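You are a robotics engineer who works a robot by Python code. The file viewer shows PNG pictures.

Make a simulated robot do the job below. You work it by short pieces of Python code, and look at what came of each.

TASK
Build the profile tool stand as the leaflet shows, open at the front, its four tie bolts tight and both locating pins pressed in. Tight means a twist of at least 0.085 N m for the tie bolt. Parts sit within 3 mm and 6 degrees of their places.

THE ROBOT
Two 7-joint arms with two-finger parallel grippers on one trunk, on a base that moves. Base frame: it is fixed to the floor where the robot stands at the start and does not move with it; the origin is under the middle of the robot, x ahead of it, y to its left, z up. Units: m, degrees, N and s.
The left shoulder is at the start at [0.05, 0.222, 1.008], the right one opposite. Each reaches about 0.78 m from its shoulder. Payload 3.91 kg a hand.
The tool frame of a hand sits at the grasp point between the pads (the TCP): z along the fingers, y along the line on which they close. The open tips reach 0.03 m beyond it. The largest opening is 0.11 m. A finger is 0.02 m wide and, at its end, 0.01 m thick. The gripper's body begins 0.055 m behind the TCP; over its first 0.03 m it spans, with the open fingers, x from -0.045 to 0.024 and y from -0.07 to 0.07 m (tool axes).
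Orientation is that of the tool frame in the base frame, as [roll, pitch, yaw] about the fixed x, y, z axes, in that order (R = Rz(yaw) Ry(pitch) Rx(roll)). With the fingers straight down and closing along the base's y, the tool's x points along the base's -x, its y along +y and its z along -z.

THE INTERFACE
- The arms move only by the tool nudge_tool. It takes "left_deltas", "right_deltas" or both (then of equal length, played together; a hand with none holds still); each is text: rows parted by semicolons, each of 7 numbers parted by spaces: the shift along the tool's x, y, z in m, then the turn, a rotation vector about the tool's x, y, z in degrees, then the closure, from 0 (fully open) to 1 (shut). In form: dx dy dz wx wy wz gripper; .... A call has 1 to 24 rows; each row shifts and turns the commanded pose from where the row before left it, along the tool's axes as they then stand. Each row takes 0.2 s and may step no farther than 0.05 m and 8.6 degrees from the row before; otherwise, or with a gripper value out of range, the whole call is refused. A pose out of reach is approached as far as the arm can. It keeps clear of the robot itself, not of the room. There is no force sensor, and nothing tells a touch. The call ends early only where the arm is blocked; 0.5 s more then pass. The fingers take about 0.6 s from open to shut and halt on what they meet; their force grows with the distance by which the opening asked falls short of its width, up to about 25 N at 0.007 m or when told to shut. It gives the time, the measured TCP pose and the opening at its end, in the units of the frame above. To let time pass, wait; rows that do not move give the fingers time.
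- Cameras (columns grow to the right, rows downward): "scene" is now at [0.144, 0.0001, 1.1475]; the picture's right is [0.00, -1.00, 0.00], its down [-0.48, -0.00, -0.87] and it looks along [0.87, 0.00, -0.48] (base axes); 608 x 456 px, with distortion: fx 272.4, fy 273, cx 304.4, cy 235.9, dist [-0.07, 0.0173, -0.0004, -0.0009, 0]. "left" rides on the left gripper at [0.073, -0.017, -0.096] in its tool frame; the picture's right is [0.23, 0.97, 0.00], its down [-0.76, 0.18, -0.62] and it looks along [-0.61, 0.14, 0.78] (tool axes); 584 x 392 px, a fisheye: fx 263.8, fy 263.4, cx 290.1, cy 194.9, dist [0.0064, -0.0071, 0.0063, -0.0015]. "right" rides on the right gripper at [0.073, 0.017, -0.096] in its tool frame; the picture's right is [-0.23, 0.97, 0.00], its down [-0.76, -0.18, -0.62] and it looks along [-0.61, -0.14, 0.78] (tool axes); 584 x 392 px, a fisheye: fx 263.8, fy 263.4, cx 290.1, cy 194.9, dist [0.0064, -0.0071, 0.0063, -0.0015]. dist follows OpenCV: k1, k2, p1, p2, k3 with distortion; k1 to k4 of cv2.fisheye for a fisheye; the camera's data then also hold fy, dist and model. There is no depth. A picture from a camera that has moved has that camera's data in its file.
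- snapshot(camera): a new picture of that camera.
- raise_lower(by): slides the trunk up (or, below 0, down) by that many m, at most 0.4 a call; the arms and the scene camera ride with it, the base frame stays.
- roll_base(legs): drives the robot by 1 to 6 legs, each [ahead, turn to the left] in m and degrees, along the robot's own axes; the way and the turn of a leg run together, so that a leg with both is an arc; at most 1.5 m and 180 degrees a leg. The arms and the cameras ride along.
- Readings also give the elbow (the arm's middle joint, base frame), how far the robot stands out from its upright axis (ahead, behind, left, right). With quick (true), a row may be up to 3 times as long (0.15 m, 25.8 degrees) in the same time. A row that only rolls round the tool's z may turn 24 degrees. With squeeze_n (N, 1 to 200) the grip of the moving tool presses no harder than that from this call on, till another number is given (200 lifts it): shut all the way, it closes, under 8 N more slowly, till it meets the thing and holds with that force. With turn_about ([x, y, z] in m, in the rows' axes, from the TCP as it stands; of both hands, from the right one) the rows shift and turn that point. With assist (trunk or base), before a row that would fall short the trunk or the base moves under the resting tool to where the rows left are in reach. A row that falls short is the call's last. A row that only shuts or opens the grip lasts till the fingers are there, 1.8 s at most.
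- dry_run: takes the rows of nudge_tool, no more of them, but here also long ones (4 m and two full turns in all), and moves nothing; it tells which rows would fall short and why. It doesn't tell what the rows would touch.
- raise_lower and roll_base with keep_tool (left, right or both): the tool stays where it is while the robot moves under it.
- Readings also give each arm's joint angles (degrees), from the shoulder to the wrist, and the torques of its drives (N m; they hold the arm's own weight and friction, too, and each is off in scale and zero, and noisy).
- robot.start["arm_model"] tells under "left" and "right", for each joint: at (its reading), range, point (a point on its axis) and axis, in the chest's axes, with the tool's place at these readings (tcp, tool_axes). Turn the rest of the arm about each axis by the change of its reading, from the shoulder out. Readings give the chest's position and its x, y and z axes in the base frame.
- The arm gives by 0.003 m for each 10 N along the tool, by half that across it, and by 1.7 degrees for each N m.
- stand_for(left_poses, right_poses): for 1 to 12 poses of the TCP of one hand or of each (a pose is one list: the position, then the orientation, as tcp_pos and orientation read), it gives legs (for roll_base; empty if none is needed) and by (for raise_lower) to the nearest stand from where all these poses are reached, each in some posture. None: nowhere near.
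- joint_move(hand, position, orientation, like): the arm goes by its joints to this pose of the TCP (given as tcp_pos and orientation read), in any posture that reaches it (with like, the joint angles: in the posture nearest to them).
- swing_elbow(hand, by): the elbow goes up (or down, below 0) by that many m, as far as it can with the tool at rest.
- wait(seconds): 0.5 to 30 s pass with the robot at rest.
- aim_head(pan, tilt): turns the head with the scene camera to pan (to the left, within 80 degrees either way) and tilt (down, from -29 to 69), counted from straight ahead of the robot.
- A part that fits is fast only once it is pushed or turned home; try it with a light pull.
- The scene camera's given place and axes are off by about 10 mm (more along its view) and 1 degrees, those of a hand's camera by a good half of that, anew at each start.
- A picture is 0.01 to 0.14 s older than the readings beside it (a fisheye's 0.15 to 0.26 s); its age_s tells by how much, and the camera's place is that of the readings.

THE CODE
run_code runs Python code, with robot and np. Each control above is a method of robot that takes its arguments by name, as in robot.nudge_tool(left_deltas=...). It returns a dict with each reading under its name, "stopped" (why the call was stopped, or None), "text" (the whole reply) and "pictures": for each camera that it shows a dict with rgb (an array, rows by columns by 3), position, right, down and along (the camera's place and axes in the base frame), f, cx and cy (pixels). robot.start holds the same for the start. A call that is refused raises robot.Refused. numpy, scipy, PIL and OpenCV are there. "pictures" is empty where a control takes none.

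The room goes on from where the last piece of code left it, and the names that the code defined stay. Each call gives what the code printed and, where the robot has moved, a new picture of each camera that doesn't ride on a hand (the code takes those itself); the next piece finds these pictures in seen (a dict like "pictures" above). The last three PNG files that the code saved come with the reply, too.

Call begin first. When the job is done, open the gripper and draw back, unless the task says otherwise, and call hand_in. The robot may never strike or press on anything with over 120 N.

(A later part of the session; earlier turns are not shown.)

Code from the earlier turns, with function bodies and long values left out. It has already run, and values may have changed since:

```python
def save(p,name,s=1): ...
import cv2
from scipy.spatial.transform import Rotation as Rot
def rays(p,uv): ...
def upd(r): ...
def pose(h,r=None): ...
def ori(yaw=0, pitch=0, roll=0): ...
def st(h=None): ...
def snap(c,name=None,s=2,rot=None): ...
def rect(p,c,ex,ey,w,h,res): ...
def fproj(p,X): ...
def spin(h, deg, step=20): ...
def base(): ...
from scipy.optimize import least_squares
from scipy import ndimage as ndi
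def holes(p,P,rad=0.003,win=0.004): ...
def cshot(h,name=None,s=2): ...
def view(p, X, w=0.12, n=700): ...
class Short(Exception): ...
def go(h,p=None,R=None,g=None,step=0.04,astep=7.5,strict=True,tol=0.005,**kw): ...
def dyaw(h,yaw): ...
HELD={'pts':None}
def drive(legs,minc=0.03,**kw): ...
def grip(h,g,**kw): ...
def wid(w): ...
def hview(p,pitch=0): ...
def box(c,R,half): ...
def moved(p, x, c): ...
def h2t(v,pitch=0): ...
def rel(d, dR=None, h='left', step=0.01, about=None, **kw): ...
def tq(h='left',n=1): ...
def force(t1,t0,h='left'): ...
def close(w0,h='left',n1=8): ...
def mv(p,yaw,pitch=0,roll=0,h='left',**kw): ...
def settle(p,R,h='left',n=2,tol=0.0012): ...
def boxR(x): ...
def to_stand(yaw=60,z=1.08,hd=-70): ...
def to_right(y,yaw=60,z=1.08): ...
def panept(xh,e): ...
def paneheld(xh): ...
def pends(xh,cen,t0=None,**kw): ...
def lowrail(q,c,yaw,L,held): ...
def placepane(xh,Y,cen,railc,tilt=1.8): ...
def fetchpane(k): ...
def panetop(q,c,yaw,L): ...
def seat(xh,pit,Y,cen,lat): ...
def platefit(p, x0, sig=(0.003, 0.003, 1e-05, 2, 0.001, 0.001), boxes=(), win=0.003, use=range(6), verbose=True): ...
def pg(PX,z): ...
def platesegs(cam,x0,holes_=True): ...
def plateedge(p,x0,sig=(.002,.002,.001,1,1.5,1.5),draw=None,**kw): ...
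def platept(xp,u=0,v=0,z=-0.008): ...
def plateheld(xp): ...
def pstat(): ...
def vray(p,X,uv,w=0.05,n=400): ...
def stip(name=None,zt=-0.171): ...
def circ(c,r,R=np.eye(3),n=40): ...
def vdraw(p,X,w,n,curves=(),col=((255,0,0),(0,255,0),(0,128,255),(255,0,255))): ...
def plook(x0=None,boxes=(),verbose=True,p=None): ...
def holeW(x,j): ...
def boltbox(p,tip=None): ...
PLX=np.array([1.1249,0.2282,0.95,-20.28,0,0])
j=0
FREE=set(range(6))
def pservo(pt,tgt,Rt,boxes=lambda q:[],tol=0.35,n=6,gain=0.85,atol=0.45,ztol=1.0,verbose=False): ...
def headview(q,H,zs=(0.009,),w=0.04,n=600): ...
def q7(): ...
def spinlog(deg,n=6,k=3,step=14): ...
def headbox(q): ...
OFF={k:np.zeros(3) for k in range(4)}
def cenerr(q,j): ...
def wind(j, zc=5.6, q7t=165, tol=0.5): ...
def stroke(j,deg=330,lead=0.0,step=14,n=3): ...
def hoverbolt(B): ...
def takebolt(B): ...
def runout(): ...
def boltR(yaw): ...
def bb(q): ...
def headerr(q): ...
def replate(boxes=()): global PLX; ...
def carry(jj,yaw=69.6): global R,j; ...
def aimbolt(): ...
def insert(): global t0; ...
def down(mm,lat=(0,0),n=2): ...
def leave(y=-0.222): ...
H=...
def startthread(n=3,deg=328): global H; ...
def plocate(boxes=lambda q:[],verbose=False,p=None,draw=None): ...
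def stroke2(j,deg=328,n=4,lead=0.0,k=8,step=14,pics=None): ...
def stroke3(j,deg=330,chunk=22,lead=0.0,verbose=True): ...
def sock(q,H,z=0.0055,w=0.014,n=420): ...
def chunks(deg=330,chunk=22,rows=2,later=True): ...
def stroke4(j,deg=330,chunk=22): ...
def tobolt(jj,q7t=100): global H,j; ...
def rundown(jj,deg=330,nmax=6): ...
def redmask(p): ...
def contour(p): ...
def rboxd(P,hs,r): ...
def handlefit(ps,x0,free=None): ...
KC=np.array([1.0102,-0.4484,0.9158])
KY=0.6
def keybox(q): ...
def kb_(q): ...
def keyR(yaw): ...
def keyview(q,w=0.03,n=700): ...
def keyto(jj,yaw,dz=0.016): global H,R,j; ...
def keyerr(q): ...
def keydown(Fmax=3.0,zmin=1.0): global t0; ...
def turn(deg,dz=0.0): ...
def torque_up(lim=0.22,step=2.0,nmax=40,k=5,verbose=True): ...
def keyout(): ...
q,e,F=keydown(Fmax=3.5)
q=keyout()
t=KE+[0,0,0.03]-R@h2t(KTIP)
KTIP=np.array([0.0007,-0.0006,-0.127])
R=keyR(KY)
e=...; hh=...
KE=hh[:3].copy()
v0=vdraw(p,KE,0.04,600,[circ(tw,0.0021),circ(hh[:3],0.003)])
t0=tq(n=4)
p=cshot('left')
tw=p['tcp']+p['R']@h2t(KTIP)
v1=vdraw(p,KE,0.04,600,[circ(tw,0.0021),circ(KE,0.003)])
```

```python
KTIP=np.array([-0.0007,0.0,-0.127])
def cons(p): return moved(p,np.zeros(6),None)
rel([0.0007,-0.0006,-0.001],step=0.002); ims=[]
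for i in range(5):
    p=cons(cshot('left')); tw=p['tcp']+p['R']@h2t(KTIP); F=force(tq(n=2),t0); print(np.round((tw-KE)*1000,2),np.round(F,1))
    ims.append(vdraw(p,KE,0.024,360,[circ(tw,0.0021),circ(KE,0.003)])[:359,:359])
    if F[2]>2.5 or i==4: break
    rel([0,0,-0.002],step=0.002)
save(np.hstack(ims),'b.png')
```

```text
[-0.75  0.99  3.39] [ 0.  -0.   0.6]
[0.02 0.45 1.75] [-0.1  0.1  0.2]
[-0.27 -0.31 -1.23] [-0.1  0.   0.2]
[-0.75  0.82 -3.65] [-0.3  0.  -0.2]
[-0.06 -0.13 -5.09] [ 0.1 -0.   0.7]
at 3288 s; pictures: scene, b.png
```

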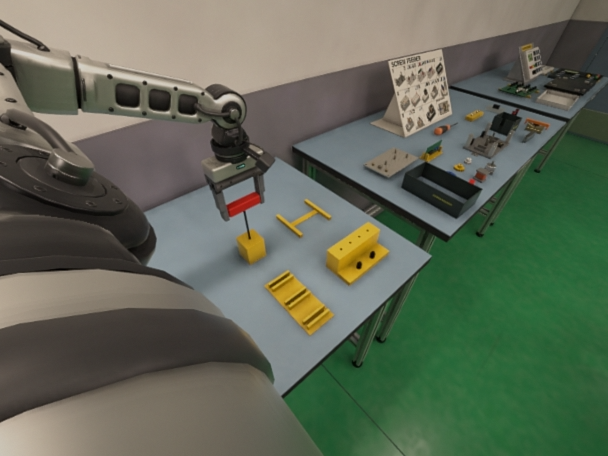

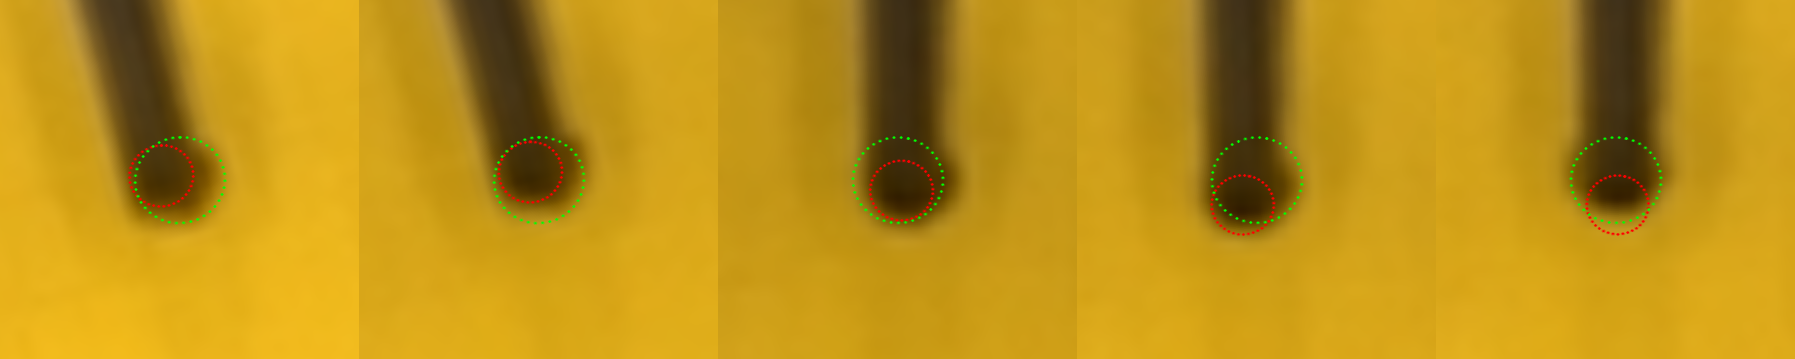

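```python
while pose('left')[0][2]>0.9335:
    t0=tq(n=2); d=min(0.01,pose('left')[0][2]-0.9318); rel([0,0,-d],step=0.004); F=force(tq(n=2),t0); print(pose('left')[0],np.round(F,1))
    if F[2]>3.5: break
if pose('left')[0][2]<0.936:
    grip('left',wid(0.086)); grip('left',0); rel([0,0,0.06],step=0.01); HELD['pts']=None
    p=cons(cshot('left','a.png')); x=handlefit([p],[*KC,KY,0,0,0.0106,0.0394,0.0106,0.004],[1,1,0,1,0,0,0,0,0,0]); print(x[:4])
```

```text
[ 1.0109 -0.448   0.9687] [ 0.6 -0.7 -1.2]
[ 1.0102 -0.4475  0.9595] [-0.6 -0.8 -0.8]
[ 1.0113 -0.447   0.9492] [0.9 1.1 0.6]
[ 1.0104 -0.4483  0.9372] [-0.2 -0.3 -1.4]
[ 1.0109 -0.4479  0.9323] [ 0.1 -0.4 -0.5]
rms 0.19769344248770815
[ 1.0098 -0.4487  0.9158  0.6705]
at 3306 s; pictures: scene, a.png
```

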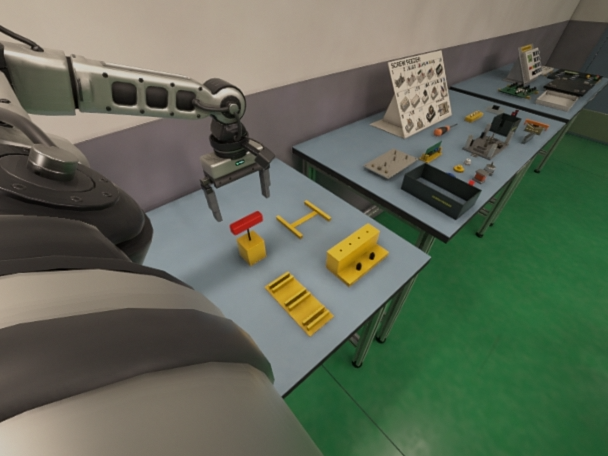

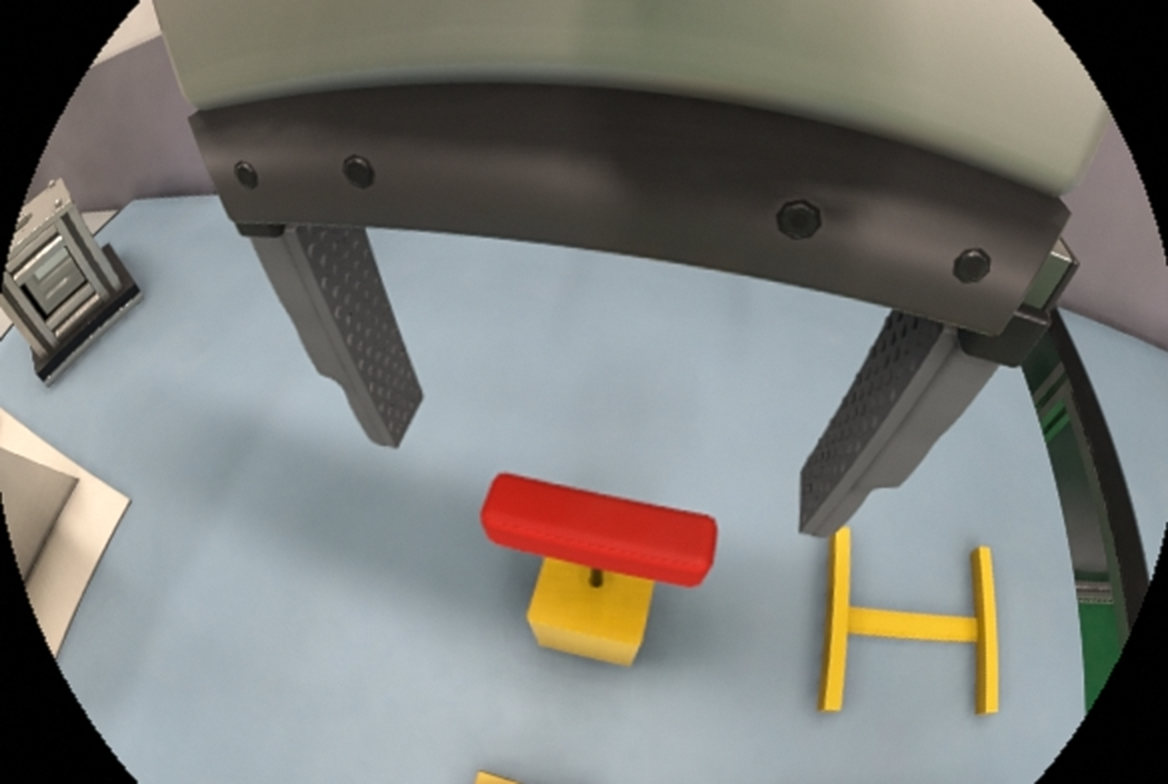

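```python
mv([0.95,-0.47,1.03],0); b=base(); drive([[0,-89.3-b[2]],[b[1]+0.24,0]]); upd(robot.aim_head(pan=35,tilt=52))
grip('left',wid(0.05)); PN=[np.array([0.7964,-0.6132,0.82]),np.array([0.7963,-0.6632,0.82])]
mv([0.796,-0.613,0.99],0); mv([0.796,-0.613,0.885],0); n1=cons(cshot('left','a.png')); st('left')
mv([0.78,-0.638,0.90],0); mv([0.77,-0.638,0.865],0,25); n2=cons(cshot('left')); st('left')
mv([0.78,-0.62,0.91],0); mv([0.785,-0.60,0.905],-70); n3=cons(cshot('left')); st('left')
save(np.vstack([np.hstack([view(p,X,0.04,500)[:499,:499] for p in (n1,n2,n3)]) for X in PN]),'b.png')
```

```text
base [  0.4949  -0.2335 -89.2   ] sweep clearance 0.130
left [ 0.7959 -0.6124  0.8845] ypr [-0.2  0.1 -0.2] w 0.0504 q [43.2, 62.0, -64.9, 107.8, -115.1, 80.1, -47.7] elb [ 0.971 -0.391  1.134]
left [ 0.7699 -0.6378  0.8646] ypr [ 0.2 24.8 -0. ] w 0.0504 q [51.2, 43.2, -77.9, 99.0, -134.1, 100.0, -35.0] elb [ 0.909 -0.462  1.1  ]
left [ 0.7866 -0.6013  0.9039] ypr [-69.8  -0.2  -0. ] w 0.0504 q [49.9, 64.3, -71.3, 112.9, -112.3, 80.1, -113.1] elb [ 0.979 -0.395  1.149]
at 3320 s; pictures: scene, a.png, b.png
```

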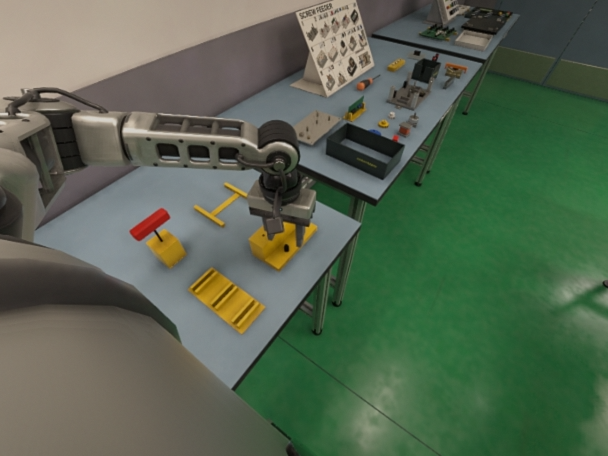

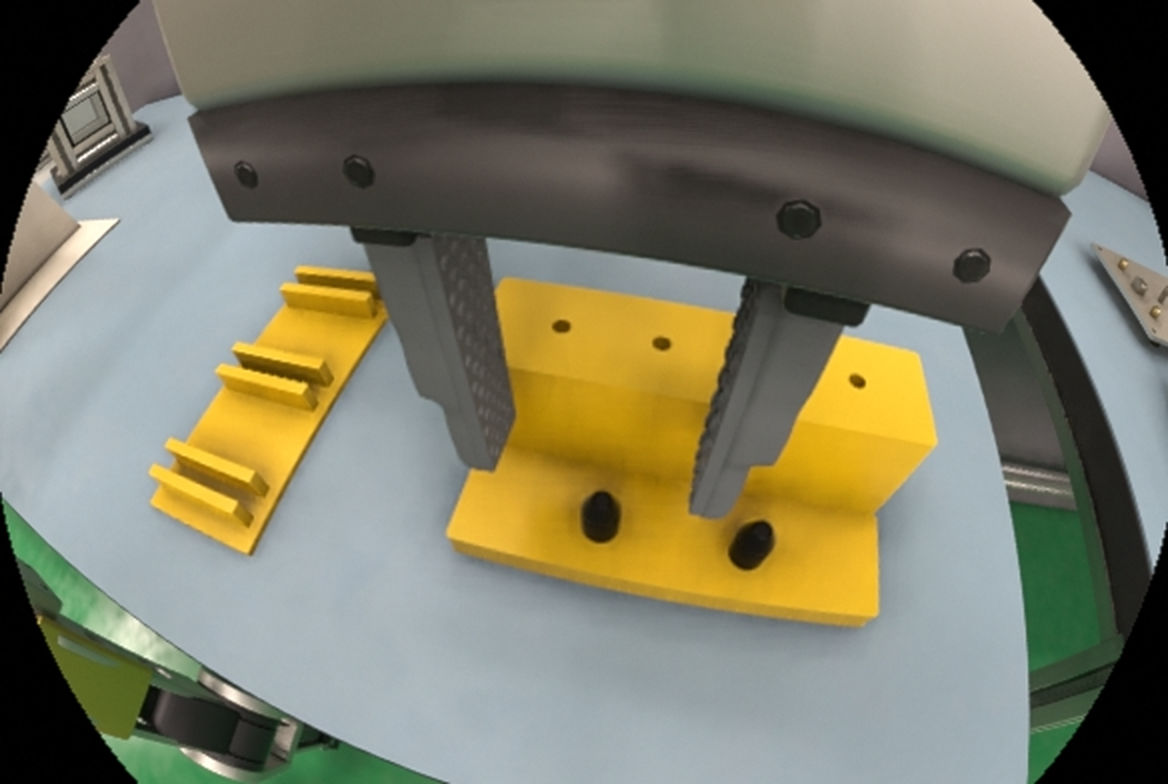

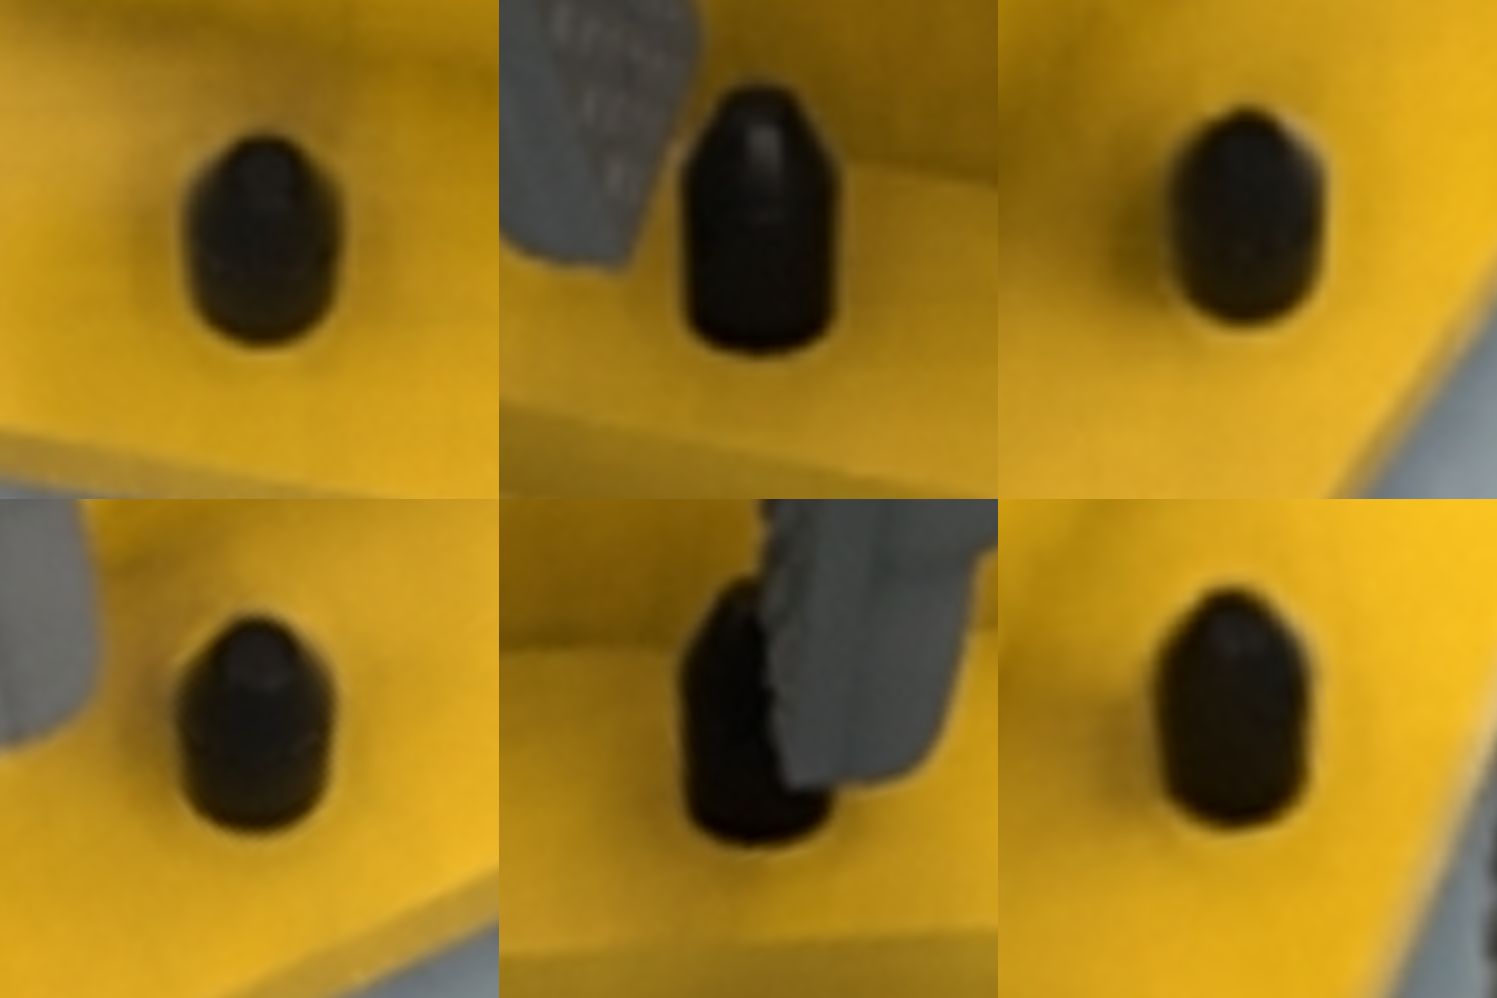

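```python
def pincontour(p,X,thr=None,step=6):
    u=fproj(p,X)[0]; im=p['rgb'].astype(np.float32)[...,0]; x0,y0=int(u[0])-35,int(u[1])-35
    m=cv2.resize(im[y0:y0+70,x0:x0+70],None,fx=4,fy=4,interpolation=cv2.INTER_CUBIC)
    thr=thr or (np.percentile(m,2)+np.median(m))/2
    lab,n=ndi.label(m<thr); k=lab[int((u[1]-y0+.5)*4),int((u[0]-x0+.5)*4)]
    cs,_=cv2.findContours((lab==k).astype(np.uint8),cv2.RETR_EXTERNAL,cv2.CHAIN_APPROX_NONE); c=max(cs,key=cv2.contourArea)[::step,0,:]
    return (c+0.5)/4-0.5+[x0,y0]
def pinsd(P,r,hc,hk,rt):
    rho=np.hypot(P[...,0],P[...,1]); z=P[...,2]; n=np.array([hk,r-rt]); n=n/np.linalg.norm(n)
    return np.maximum.reduce([rho-r,-z,z-hc-hk,(rho-r)*n[0]+(z-hc)*n[1]])
def pinfit(ps,X,x0,free):
    RS=[rays(p,pincontour(p,X)) for p in ps]; x0=np.array(x0,float); free=np.array(free,bool)
    def f(z):
        x=x0.copy(); x[free]=z; out=[]
        for p,d in zip(ps,RS):
            o=p['position']-x[:3]; t=np.linalg.norm(o)+np.linspace(-0.035,0.02,551)
            out.append(pinsd(o+d[:,None,:]*t[None,:,None],*x[3:]).min(1)*1000)
        return np.concatenate(out)
    s=least_squares(f,x0[free],x_scale=0.001,loss='soft_l1',f_scale=0.2,diff_step=None); x=x0.copy(); x[free]=s.x
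    print('rms %.2f'%np.sqrt(np.mean(s.fun**2)),np.round(x*1000,2)); return x
PX=[pinfit(ps,X,[X[0],X[1],0.81,0.006,0.013,0.007,0.003],[1]*7) for X,ps in zip(PN,([n1,n2,n3],[n1,n3]))]
for p in (n1,n2,n3): pinfit([p],PN[0],PX[0],[1,1,0,0,0,0,0])
for p in (n1,n3): pinfit([p],PN[1],np.r_[PX[1][:2],PX[0][2:]],[1,1,0,0,0,0,0])
```

```text
rms 0.70 [ 797.28 -613.95  813.74    6.13   12.62    6.72    3.37]
rms 0.36 [ 798.02 -664.28  814.06    6.2    11.02    9.19    2.58]
rms 0.15 [ 796.9  -614.19  813.74    6.13   12.62    6.72    3.37]
rms 0.09 [ 797.17 -613.85  813.74    6.13   12.62    6.72    3.37]
rms 1.10 [ 798.09 -614.66  813.74    6.13   12.62    6.72    3.37]
rms 0.22 [ 797.3  -663.97  813.74    6.13   12.62    6.72    3.37]
rms 0.20 [ 798.46 -664.84  813.74    6.13   12.62    6.72    3.37]
at 3320 s; pictures: none, as the robot has not moved
```

```python
PS=np.array([0.00613,0.0126,0.0067,0.0033])
def takepin(X):
    R=ori(0); grip('left',wid(0.03)); mv([X[0],X[1],0.905],0); tgt=np.array([X[0],X[1]+0.0003,0.8137+0.033])
    go('left',tgt+[0,0,0.025],R,step=0.01); settle(tgt+[0,0,0.025],R)
    for i in range(3):
        p=cons(cshot('left')); x=pinfit([p],X+[0,0,0.008],np.r_[X,PS],[1,1,0,0,0,0,0]); e=x[:2]+[0,0.0003]-p['tcp'][:2]; print('e',np.round(e*1000,2))
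        if np.abs(e).max()<0.0006: break
        rel([e[0]*0.9,e[1]*0.9,0])
    t0=tq(n=3); rel([0,0,tgt[2]-pose('left')[0][2]],step=0.005); a=cons(cshot('left')); print('F',np.round(force(tq(n=2),t0),1)); st('left')
    w=close(0.02); print(w); b=cons(cshot('left')); t0=tq(n=3)
    rel([0,0,0.004],step=0.002); F=force(tq(n=3),t0); print('F',np.round(F,1))
    if F[2]<-4: raise Short()
    rel([0,0,0.012],step=0.004); rel([0,0,0.05],step=0.012); c=cons(cshot('left','a.png'))
    save(np.hstack([view(hview(q),[0,0,-0.026],0.04,600)[:599,:599] for q in (a,b,c)]),'b.png'); return a,b,c
P1=np.array([0.7971,-0.6140,0.8137]); ga,gb,gc=takepin(P1)
```

```text
rms 0.20 [ 797.91 -614.43  813.7     6.13   12.6     6.7     3.3 ]
e [-1.42 -0.24]
rms 0.22 [ 797.49 -613.91  813.7     6.13   12.6     6.7     3.3 ]
e [ 0.06 -0.29]
F [0.3 0.2 1.1]
left [ 0.7981 -0.6149  0.8467] ypr [ 0.3  0.1 -0.1] w 0.0304 q [40.9, 59.3, -67.2, 102.4, -117.8, 75.2, -48.8] elb [ 0.967 -0.392  1.12 ]
(0.0124, 0.0121)
F [ 1.   1.7 -0.9]
at 3342 s; pictures: scene, a.png, b.png
```

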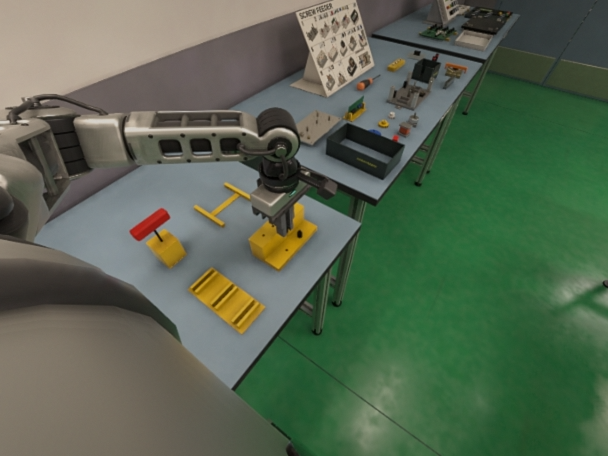

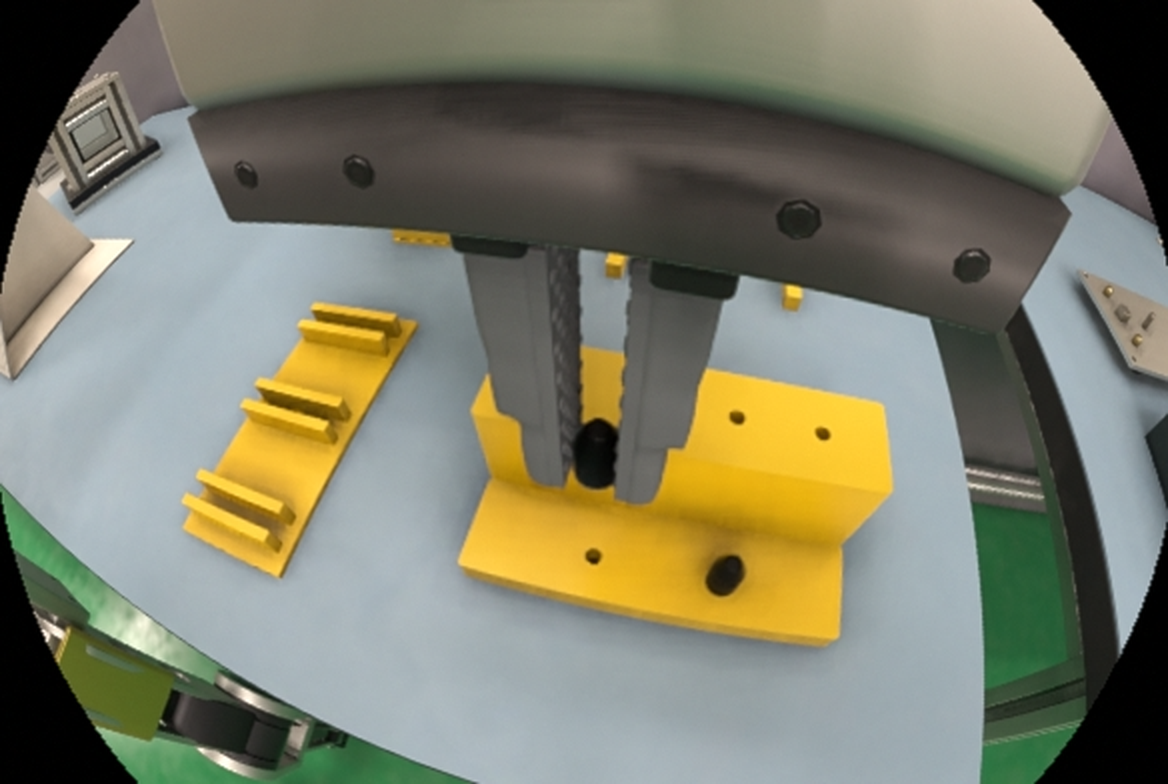

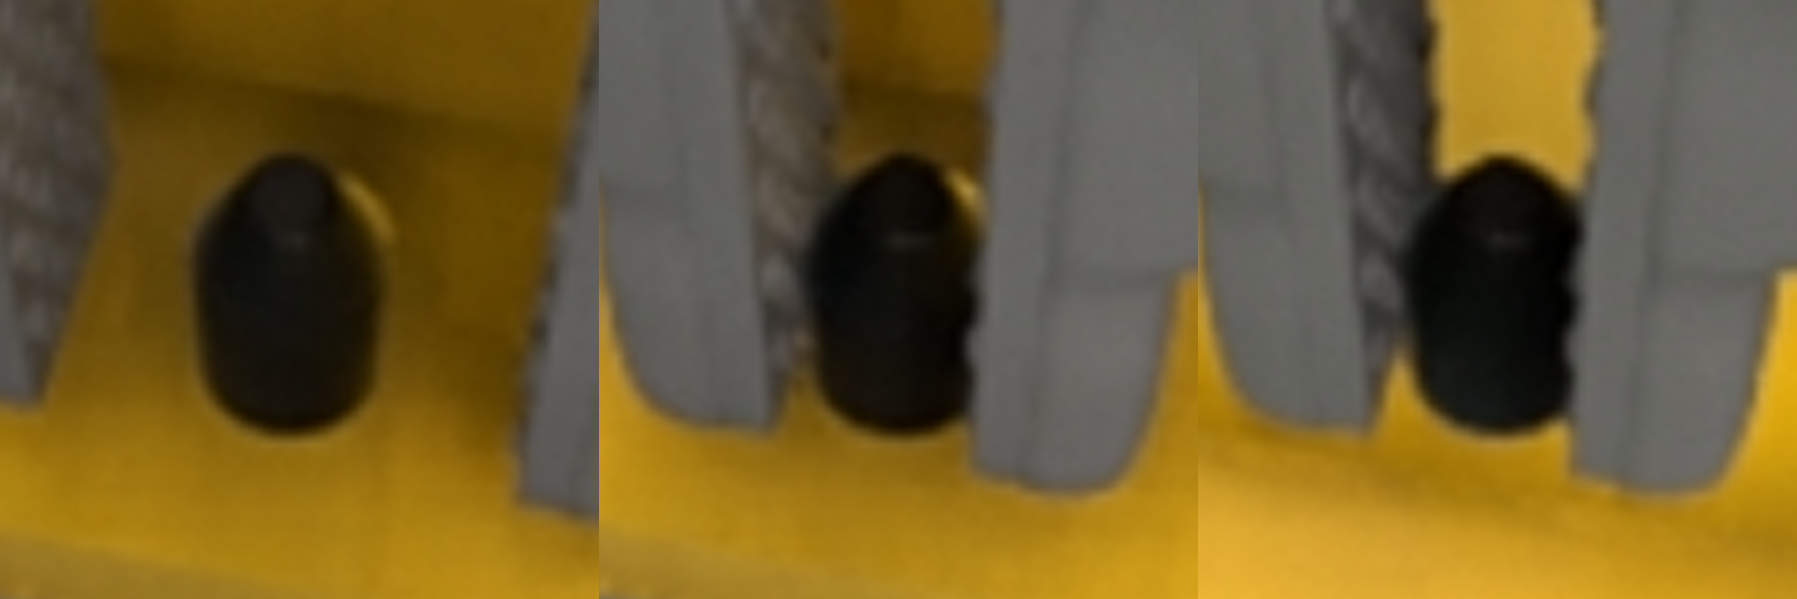

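```python
def pininhand(ga,gc):
    x=pinfit([hview(ga)],[0,0,-0.025],np.r_[0,0,0.8137-ga['tcp'][2],PS],[1,1,0,0,0,0,0]); return x[:3]
PH1=pininhand(ga,gc); print(ga['tcp'])
def pinoverlay(q,P):
    hv=hview(q); return vdraw(hv,[0,0,-0.026],0.03,600,[np.vstack([circ(P,PS[0]),circ(P+[0,0,PS[1]],PS[0]),circ(P+[0,0,PS[1]+PS[2]],PS[3])])])[:599,:599]
PIN=np.array([PH1[0],-0.0002,PH1[2]])
save(np.hstack([pinoverlay(ga,PH1),pinoverlay(gc,PIN)]),'a.png')
mv([0.80,-0.55,1.0],0); mv([0.78,-0.50,1.20],-45); upd(robot.aim_head(pan=40,tilt=25)); upd(robot.wait(seconds=0.5))
s=snap('scene'); p_,R_=pose('left'); c=p_+R_@h2t([0,0,-0.03]); d=c-s['position']; ex=np.cross(d,[0,0,1.]); ex/=np.linalg.norm(ex); print(d)
save(rect(s,c,ex,[0,0,-1],0.06,0.06,0.0001),'b.png'); st('left')
```

```text
rms 0.26 [  0.28   0.91 -33.98   6.13  12.6    6.7    3.3 ]
[ 0.7987 -0.6149  0.8477]
[ 0.2157 -0.1457 -0.2103]
left [ 0.7797 -0.5016  1.2023] ypr [-45.2   0.1  -0. ] w 0.012 q [99.4, 74.8, -61.5, 131.7, -61.2, 115.2, -71.9] elb [ 1.002 -0.37   1.261]
at 3347 s; pictures: scene, a.png, b.png
```

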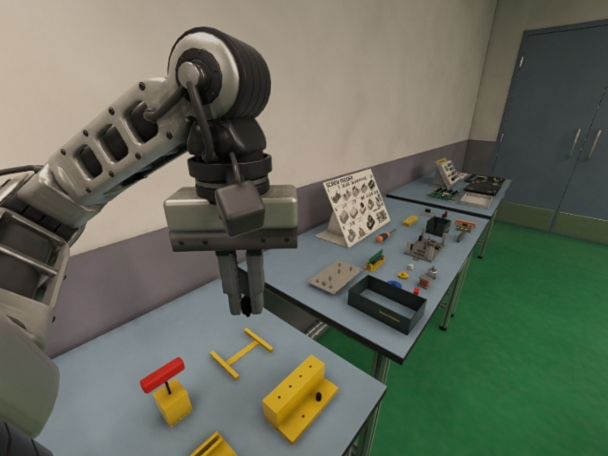

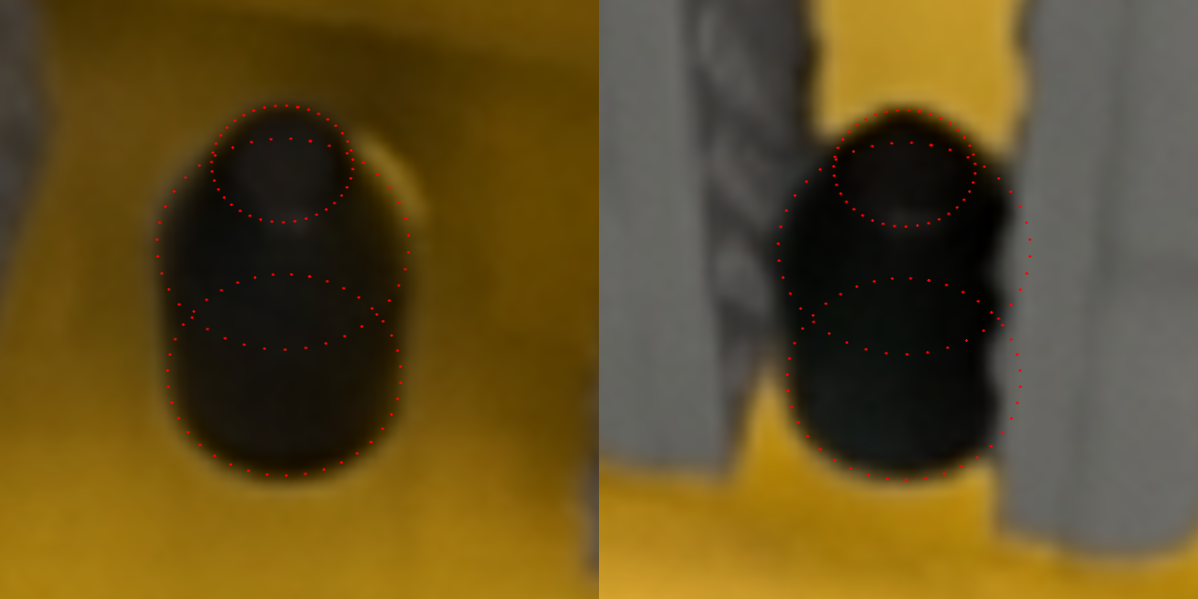

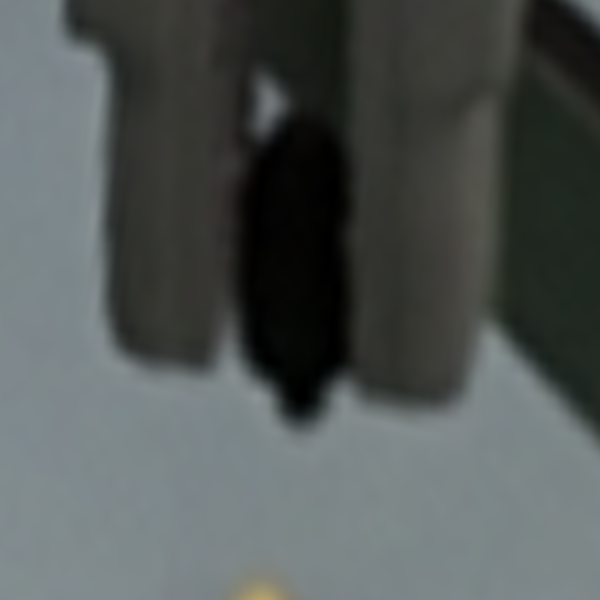

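```python
PIN=np.array([0.0,0.0,-0.0335])
def pinboxes(q): return [box(q['tcp']+q['R']@h2t(PIN+[0,0,0.007]),q['R'],[0.007,0.007,0.014])]+headbox(q)+[box(holeW(PLX,k)+[0,0,0.01],np.eye(3),[0.007,0.007,0.011]) for k in (4,5) if k not in FREE]
def pinview(q,w=0.04,n=600):
    P=q['tcp']+q['R']@h2t(PIN); Hh=holeW(PLX,j)
    return vdraw(q,Hh+[0,0,0.008],w,n,[circ(P,PS[0]),circ(Hh,0.0031)])[:n-1,:n-1]
def pincarry(jj,yaw=69.6):
    global j,R,H
    j=jj; HELD['pts']=np.array([h2t([0,0,-0.04])])
    to_stand(60,1.08); upd(robot.aim_head(pan=60,tilt=35)); replate(pinboxes); H=holeW(PLX,j); R=ori(yaw)
    t=H+[0,0,0.028]-R@h2t(PIN); mv([t[0],t[1],1.05],yaw); go('left',t,R,step=0.01)
    q,e=pservo(h2t(PIN),H+[0,0,0.024],R,pinboxes,tol=0.5,n=3); v0=pinview(q)
    q,e=pservo(h2t(PIN),H+[0,0,0.0095],R,pinboxes,tol=0.3,n=8,atol=0.5,ztol=0.9); st('left')
    save(np.hstack([v0,pinview(q)]),'b.png'); save(q['rgb'][::-1,::-1].copy(),'a.png',2); return q,e
mv([0.95,-0.47,1.12],30); q,e=pincarry(4)
```

```text
base [  0.4923   0.1752 -89.7   ] sweep clearance 0.100
base [  0.4931   0.1734 -70.2   ] sweep clearance 0.100
left [1.1119 0.1753 1.081 ] ypr [78.4 -0.1  0.2] w 0.012 q [84.9, 116.7, -80.4, 103.2, -86.4, 94.4, -44.4] elb [0.937 0.407 1.248]
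  platefit [5] [-0.    0.01]
plate moved in my frame by [ 0.28 -0.27] -0.04
  err [-0.6   0.6   6.09] ang [0.07 0.08 0.04]
  err [0.48 0.52 0.92] ang [0.05 0.11 0.05]
  err [-0.71 -0.25 -0.06] ang [0.06 0.08 0.03]
  err [-0.5   0.67 -0.14] ang [0.03 0.13 0.05]
  err [-0.53  0.78 14.4 ] ang [0.02 0.12 0.05]
  err [ 0.22 -0.22  3.11] ang [0.1  0.16 0.03]
  err [ 0.18 -0.06  0.42] ang [0.08 0.15 0.04]
left [1.1392 0.2651 0.9923] ypr [69.5 -0.  -0.1] w 0.012 q [85.4, 123.6, -99.1, 94.0, -88.3, 76.9, -70.2] elb [0.913 0.426 1.247]
at 3367 s; pictures: scene, b.png, a.png
```

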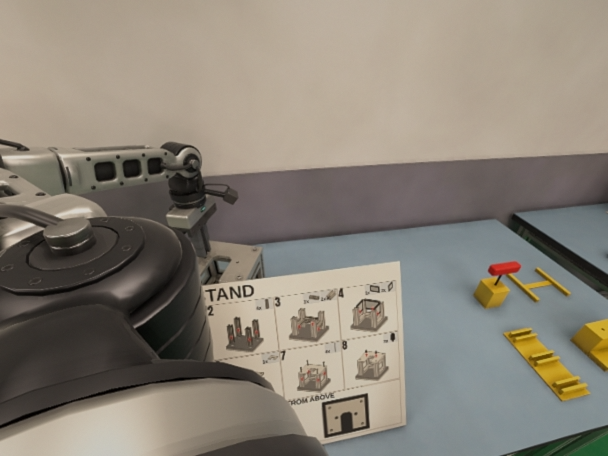

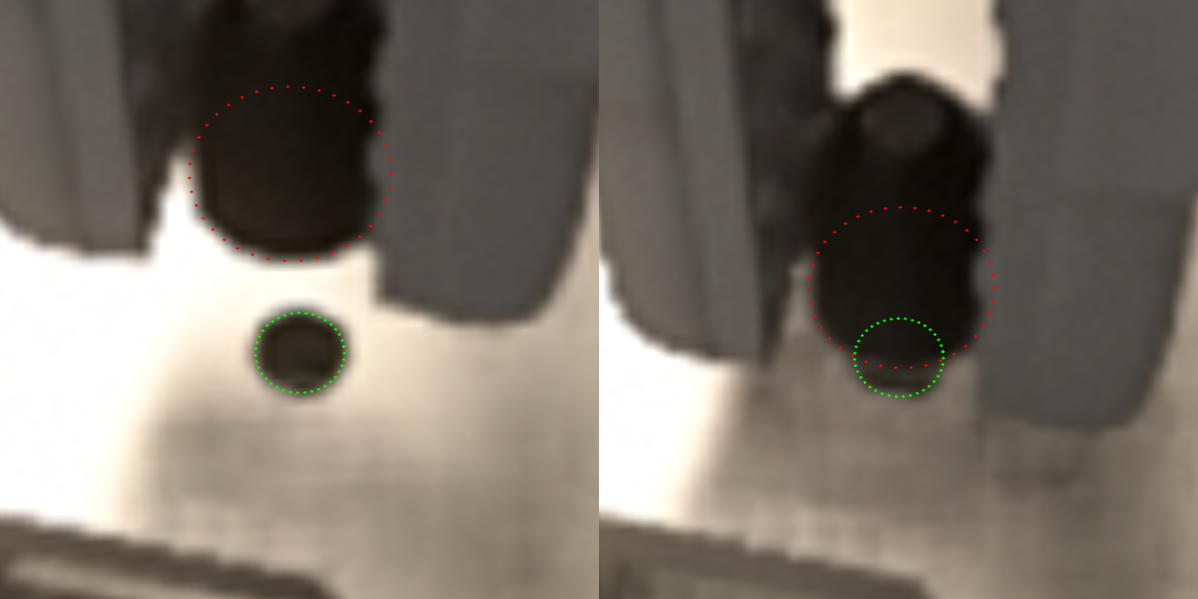

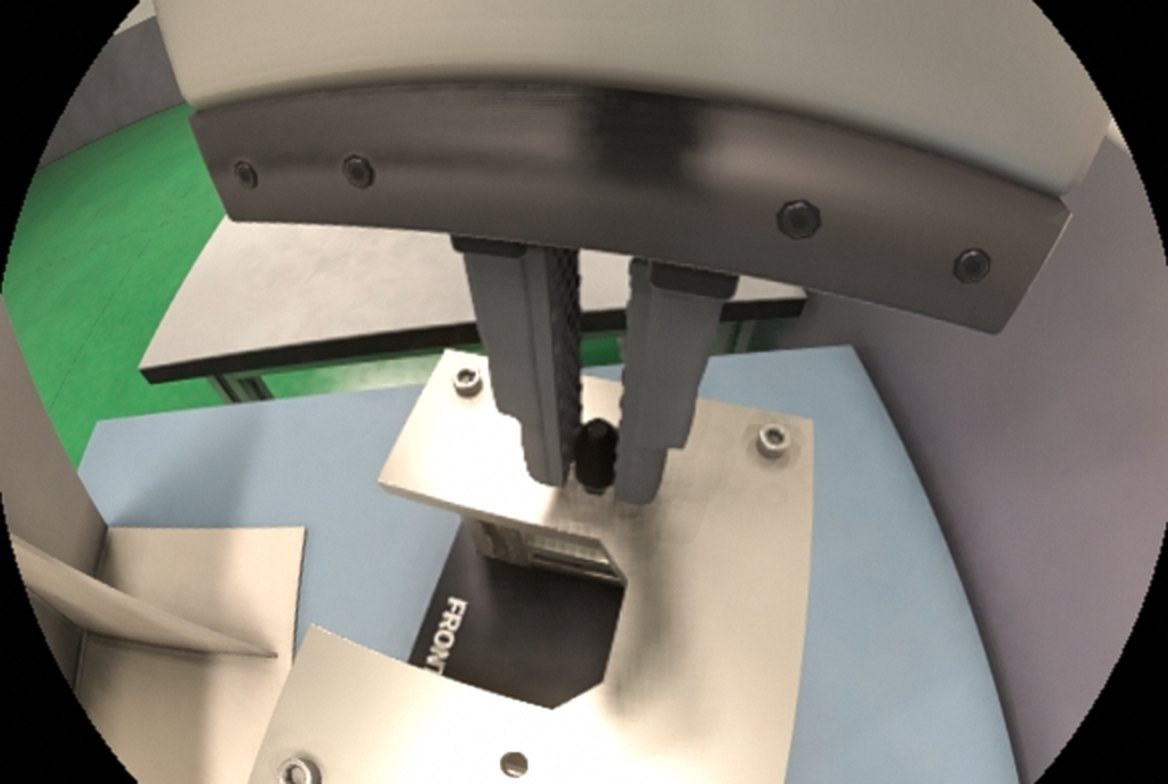

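```python
def pinerr(q): return (q['tcp']+q['R']@h2t(PIN)-holeW(PLX,j))*1000
def press(Fmax,step=1.0,nmax=14):
    for i in range(nmax):
        rel([0,0,-step/1000],step=0.002); F=force(tq(n=2),t0); q=plocate(pinboxes); e=pinerr(q); print('F',np.round(F,1),'shoulder',np.round(e,2),'tcp z',pose('left')[0][2])
        if F[2]>Fmax or e[2]<-0.7: break
    return q,e,F
t0=tq(n=5); q,e,F=press(9); save(np.hstack([pinview(q),pinoverlay(q,PIN)]),'b.png')
```

```text
F [0.1 0.  0.5] shoulder [ 0.16 -0.1   8.92] tcp z 0.9925
F [-0.1  0.1 -0.3] shoulder [ 0.22 -0.14  7.82] tcp z 0.9894
F [-0.1  1.6  1.1] shoulder [0.07 0.33 7.06] tcp z 0.9898
F [0.4 2.7 2.7] shoulder [0.01 0.27 6.63] tcp z 0.9894
F [0.7 2.8 3.5] shoulder [0.   0.29 5.74] tcp z 0.989
F [0.5 2.9 5.6] shoulder [0.   0.31 5.47] tcp z 0.9887
F [0.6 3.  6.5] shoulder [0.   0.28 5.37] tcp z 0.9887
F [0.5 3.2 9.5] shoulder [-0.    0.29  4.98] tcp z 0.988
at 3385 s; pictures: scene, b.png
```

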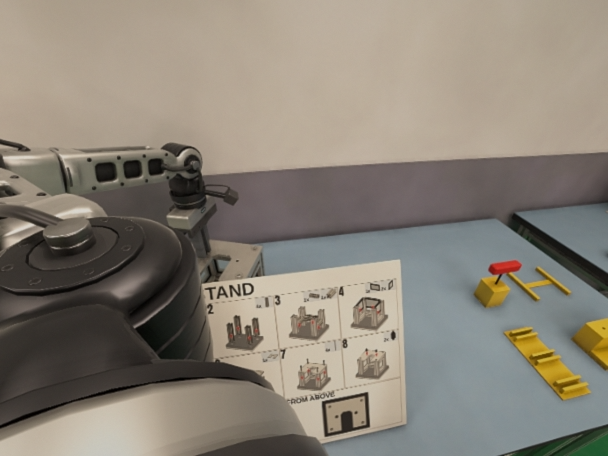

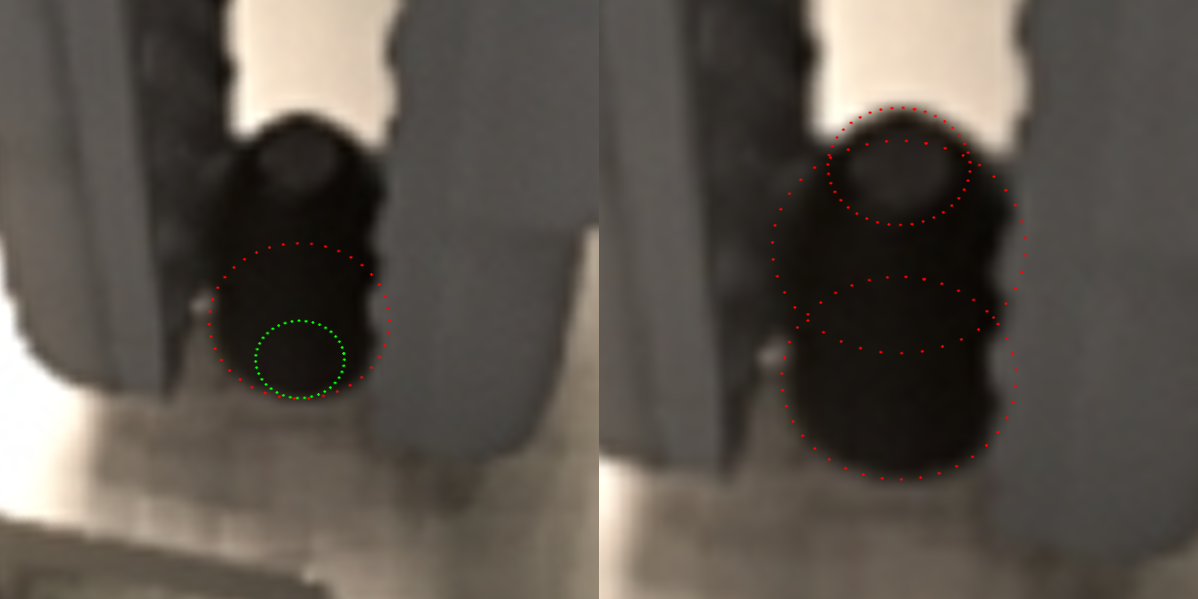

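```python
rel([0,0.0004,0]); q,e,F=press(33,1.0,16); save(np.hstack([pinview(q),pinoverlay(q,PIN)]),'b.png')
```

```text
F [ 0.4  1.6 10.7] shoulder [-0.01  0.32  4.23] tcp z 0.9879
F [ 0.4  2.2 11.8] shoulder [0.   0.29 3.84] tcp z 0.9875
F [ 0.   1.9 14.1] shoulder [-0.02  0.32  3.25] tcp z 0.9848
F [ 0.1  2.6 16.4] shoulder [-0.01  0.31  2.72] tcp z 0.9848
F [ 0.1  2.6 18. ] shoulder [-0.02  0.31  2.55] tcp z 0.9847
F [-0.   2.4 13. ] shoulder [-0.    0.35 -0.12] tcp z 0.9826
F [-0.1  2.6 15.2] shoulder [-0.01  0.34 -0.45] tcp z 0.9823
F [ 0.2  2.8 17.7] shoulder [-0.01  0.34 -0.47] tcp z 0.9822
F [ 0.1  2.9 20.7] shoulder [-0.01  0.34 -0.51] tcp z 0.9822
F [-0.3  3.2 23.6] shoulder [ 0.    0.31 -0.6 ] tcp z 0.9821
F [-0.   3.1 23.1] shoulder [-0.04  0.17 -1.43] tcp z 0.9816
at 3406 s; pictures: scene, b.png
```

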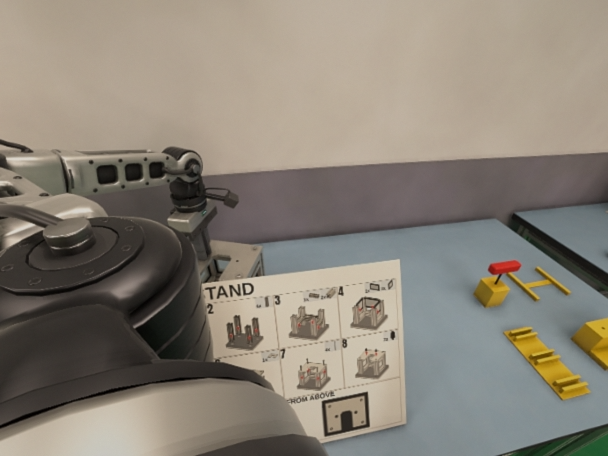

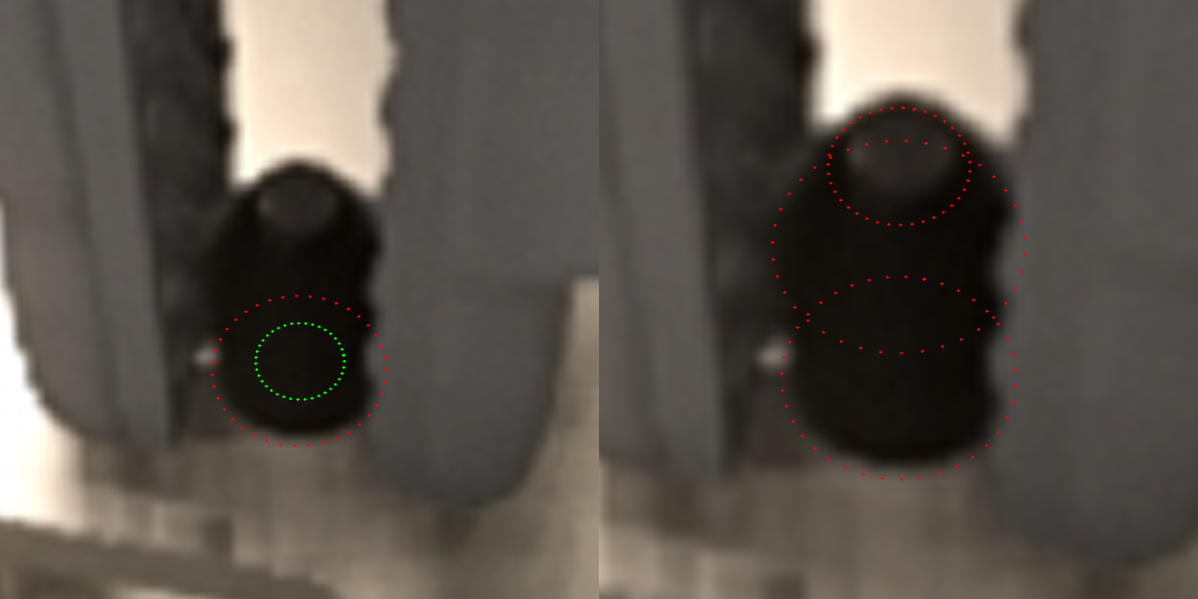

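```python
def pulltest():
    rel([0,0,0.005],step=0.002)
    for i in range(8):
        F=force(tq(n=3),t0); q=plocate(pinboxes); print('F',np.round(F,1),np.round(pinerr(q),2))
        if F[2]<-3.0: break
        rel([0,0,0.0015 if F[2]>3 else 0.0008],step=0.002)
    rel([0,0,-0.001],step=0.002); grip('left',wid(0.03)); FREE.discard(j); rel([0,0,0.035],step=0.008)
    q=plocate(lambda q:pinboxes(q)[1:]); Hh=holeW(PLX,j)
    im=vdraw(q,Hh+[0,0,0.008],0.04,600,[np.vstack([circ(Hh,PS[0]),circ(Hh+[0,0,PS[1]+PS[2]],PS[3])])]); save(im,'b.png'); save(q['rgb'][::-1,::-1].copy(),'a.png',2); return q
q=pulltest(); HELD['pts']=None
```

```text
F [0.3 1.9 9.4] [-0.05  0.18 -1.41]
F [-1.3  3.2  3.4] [-0.02  0.16 -1.4 ]
F [0.1 0.6 0.2] [-0.05  0.18 -1.39]
F [-0.4 -0.1 -3.2] [-0.03  0.18 -1.38]
at 3419 s; pictures: scene, b.png, a.png
```

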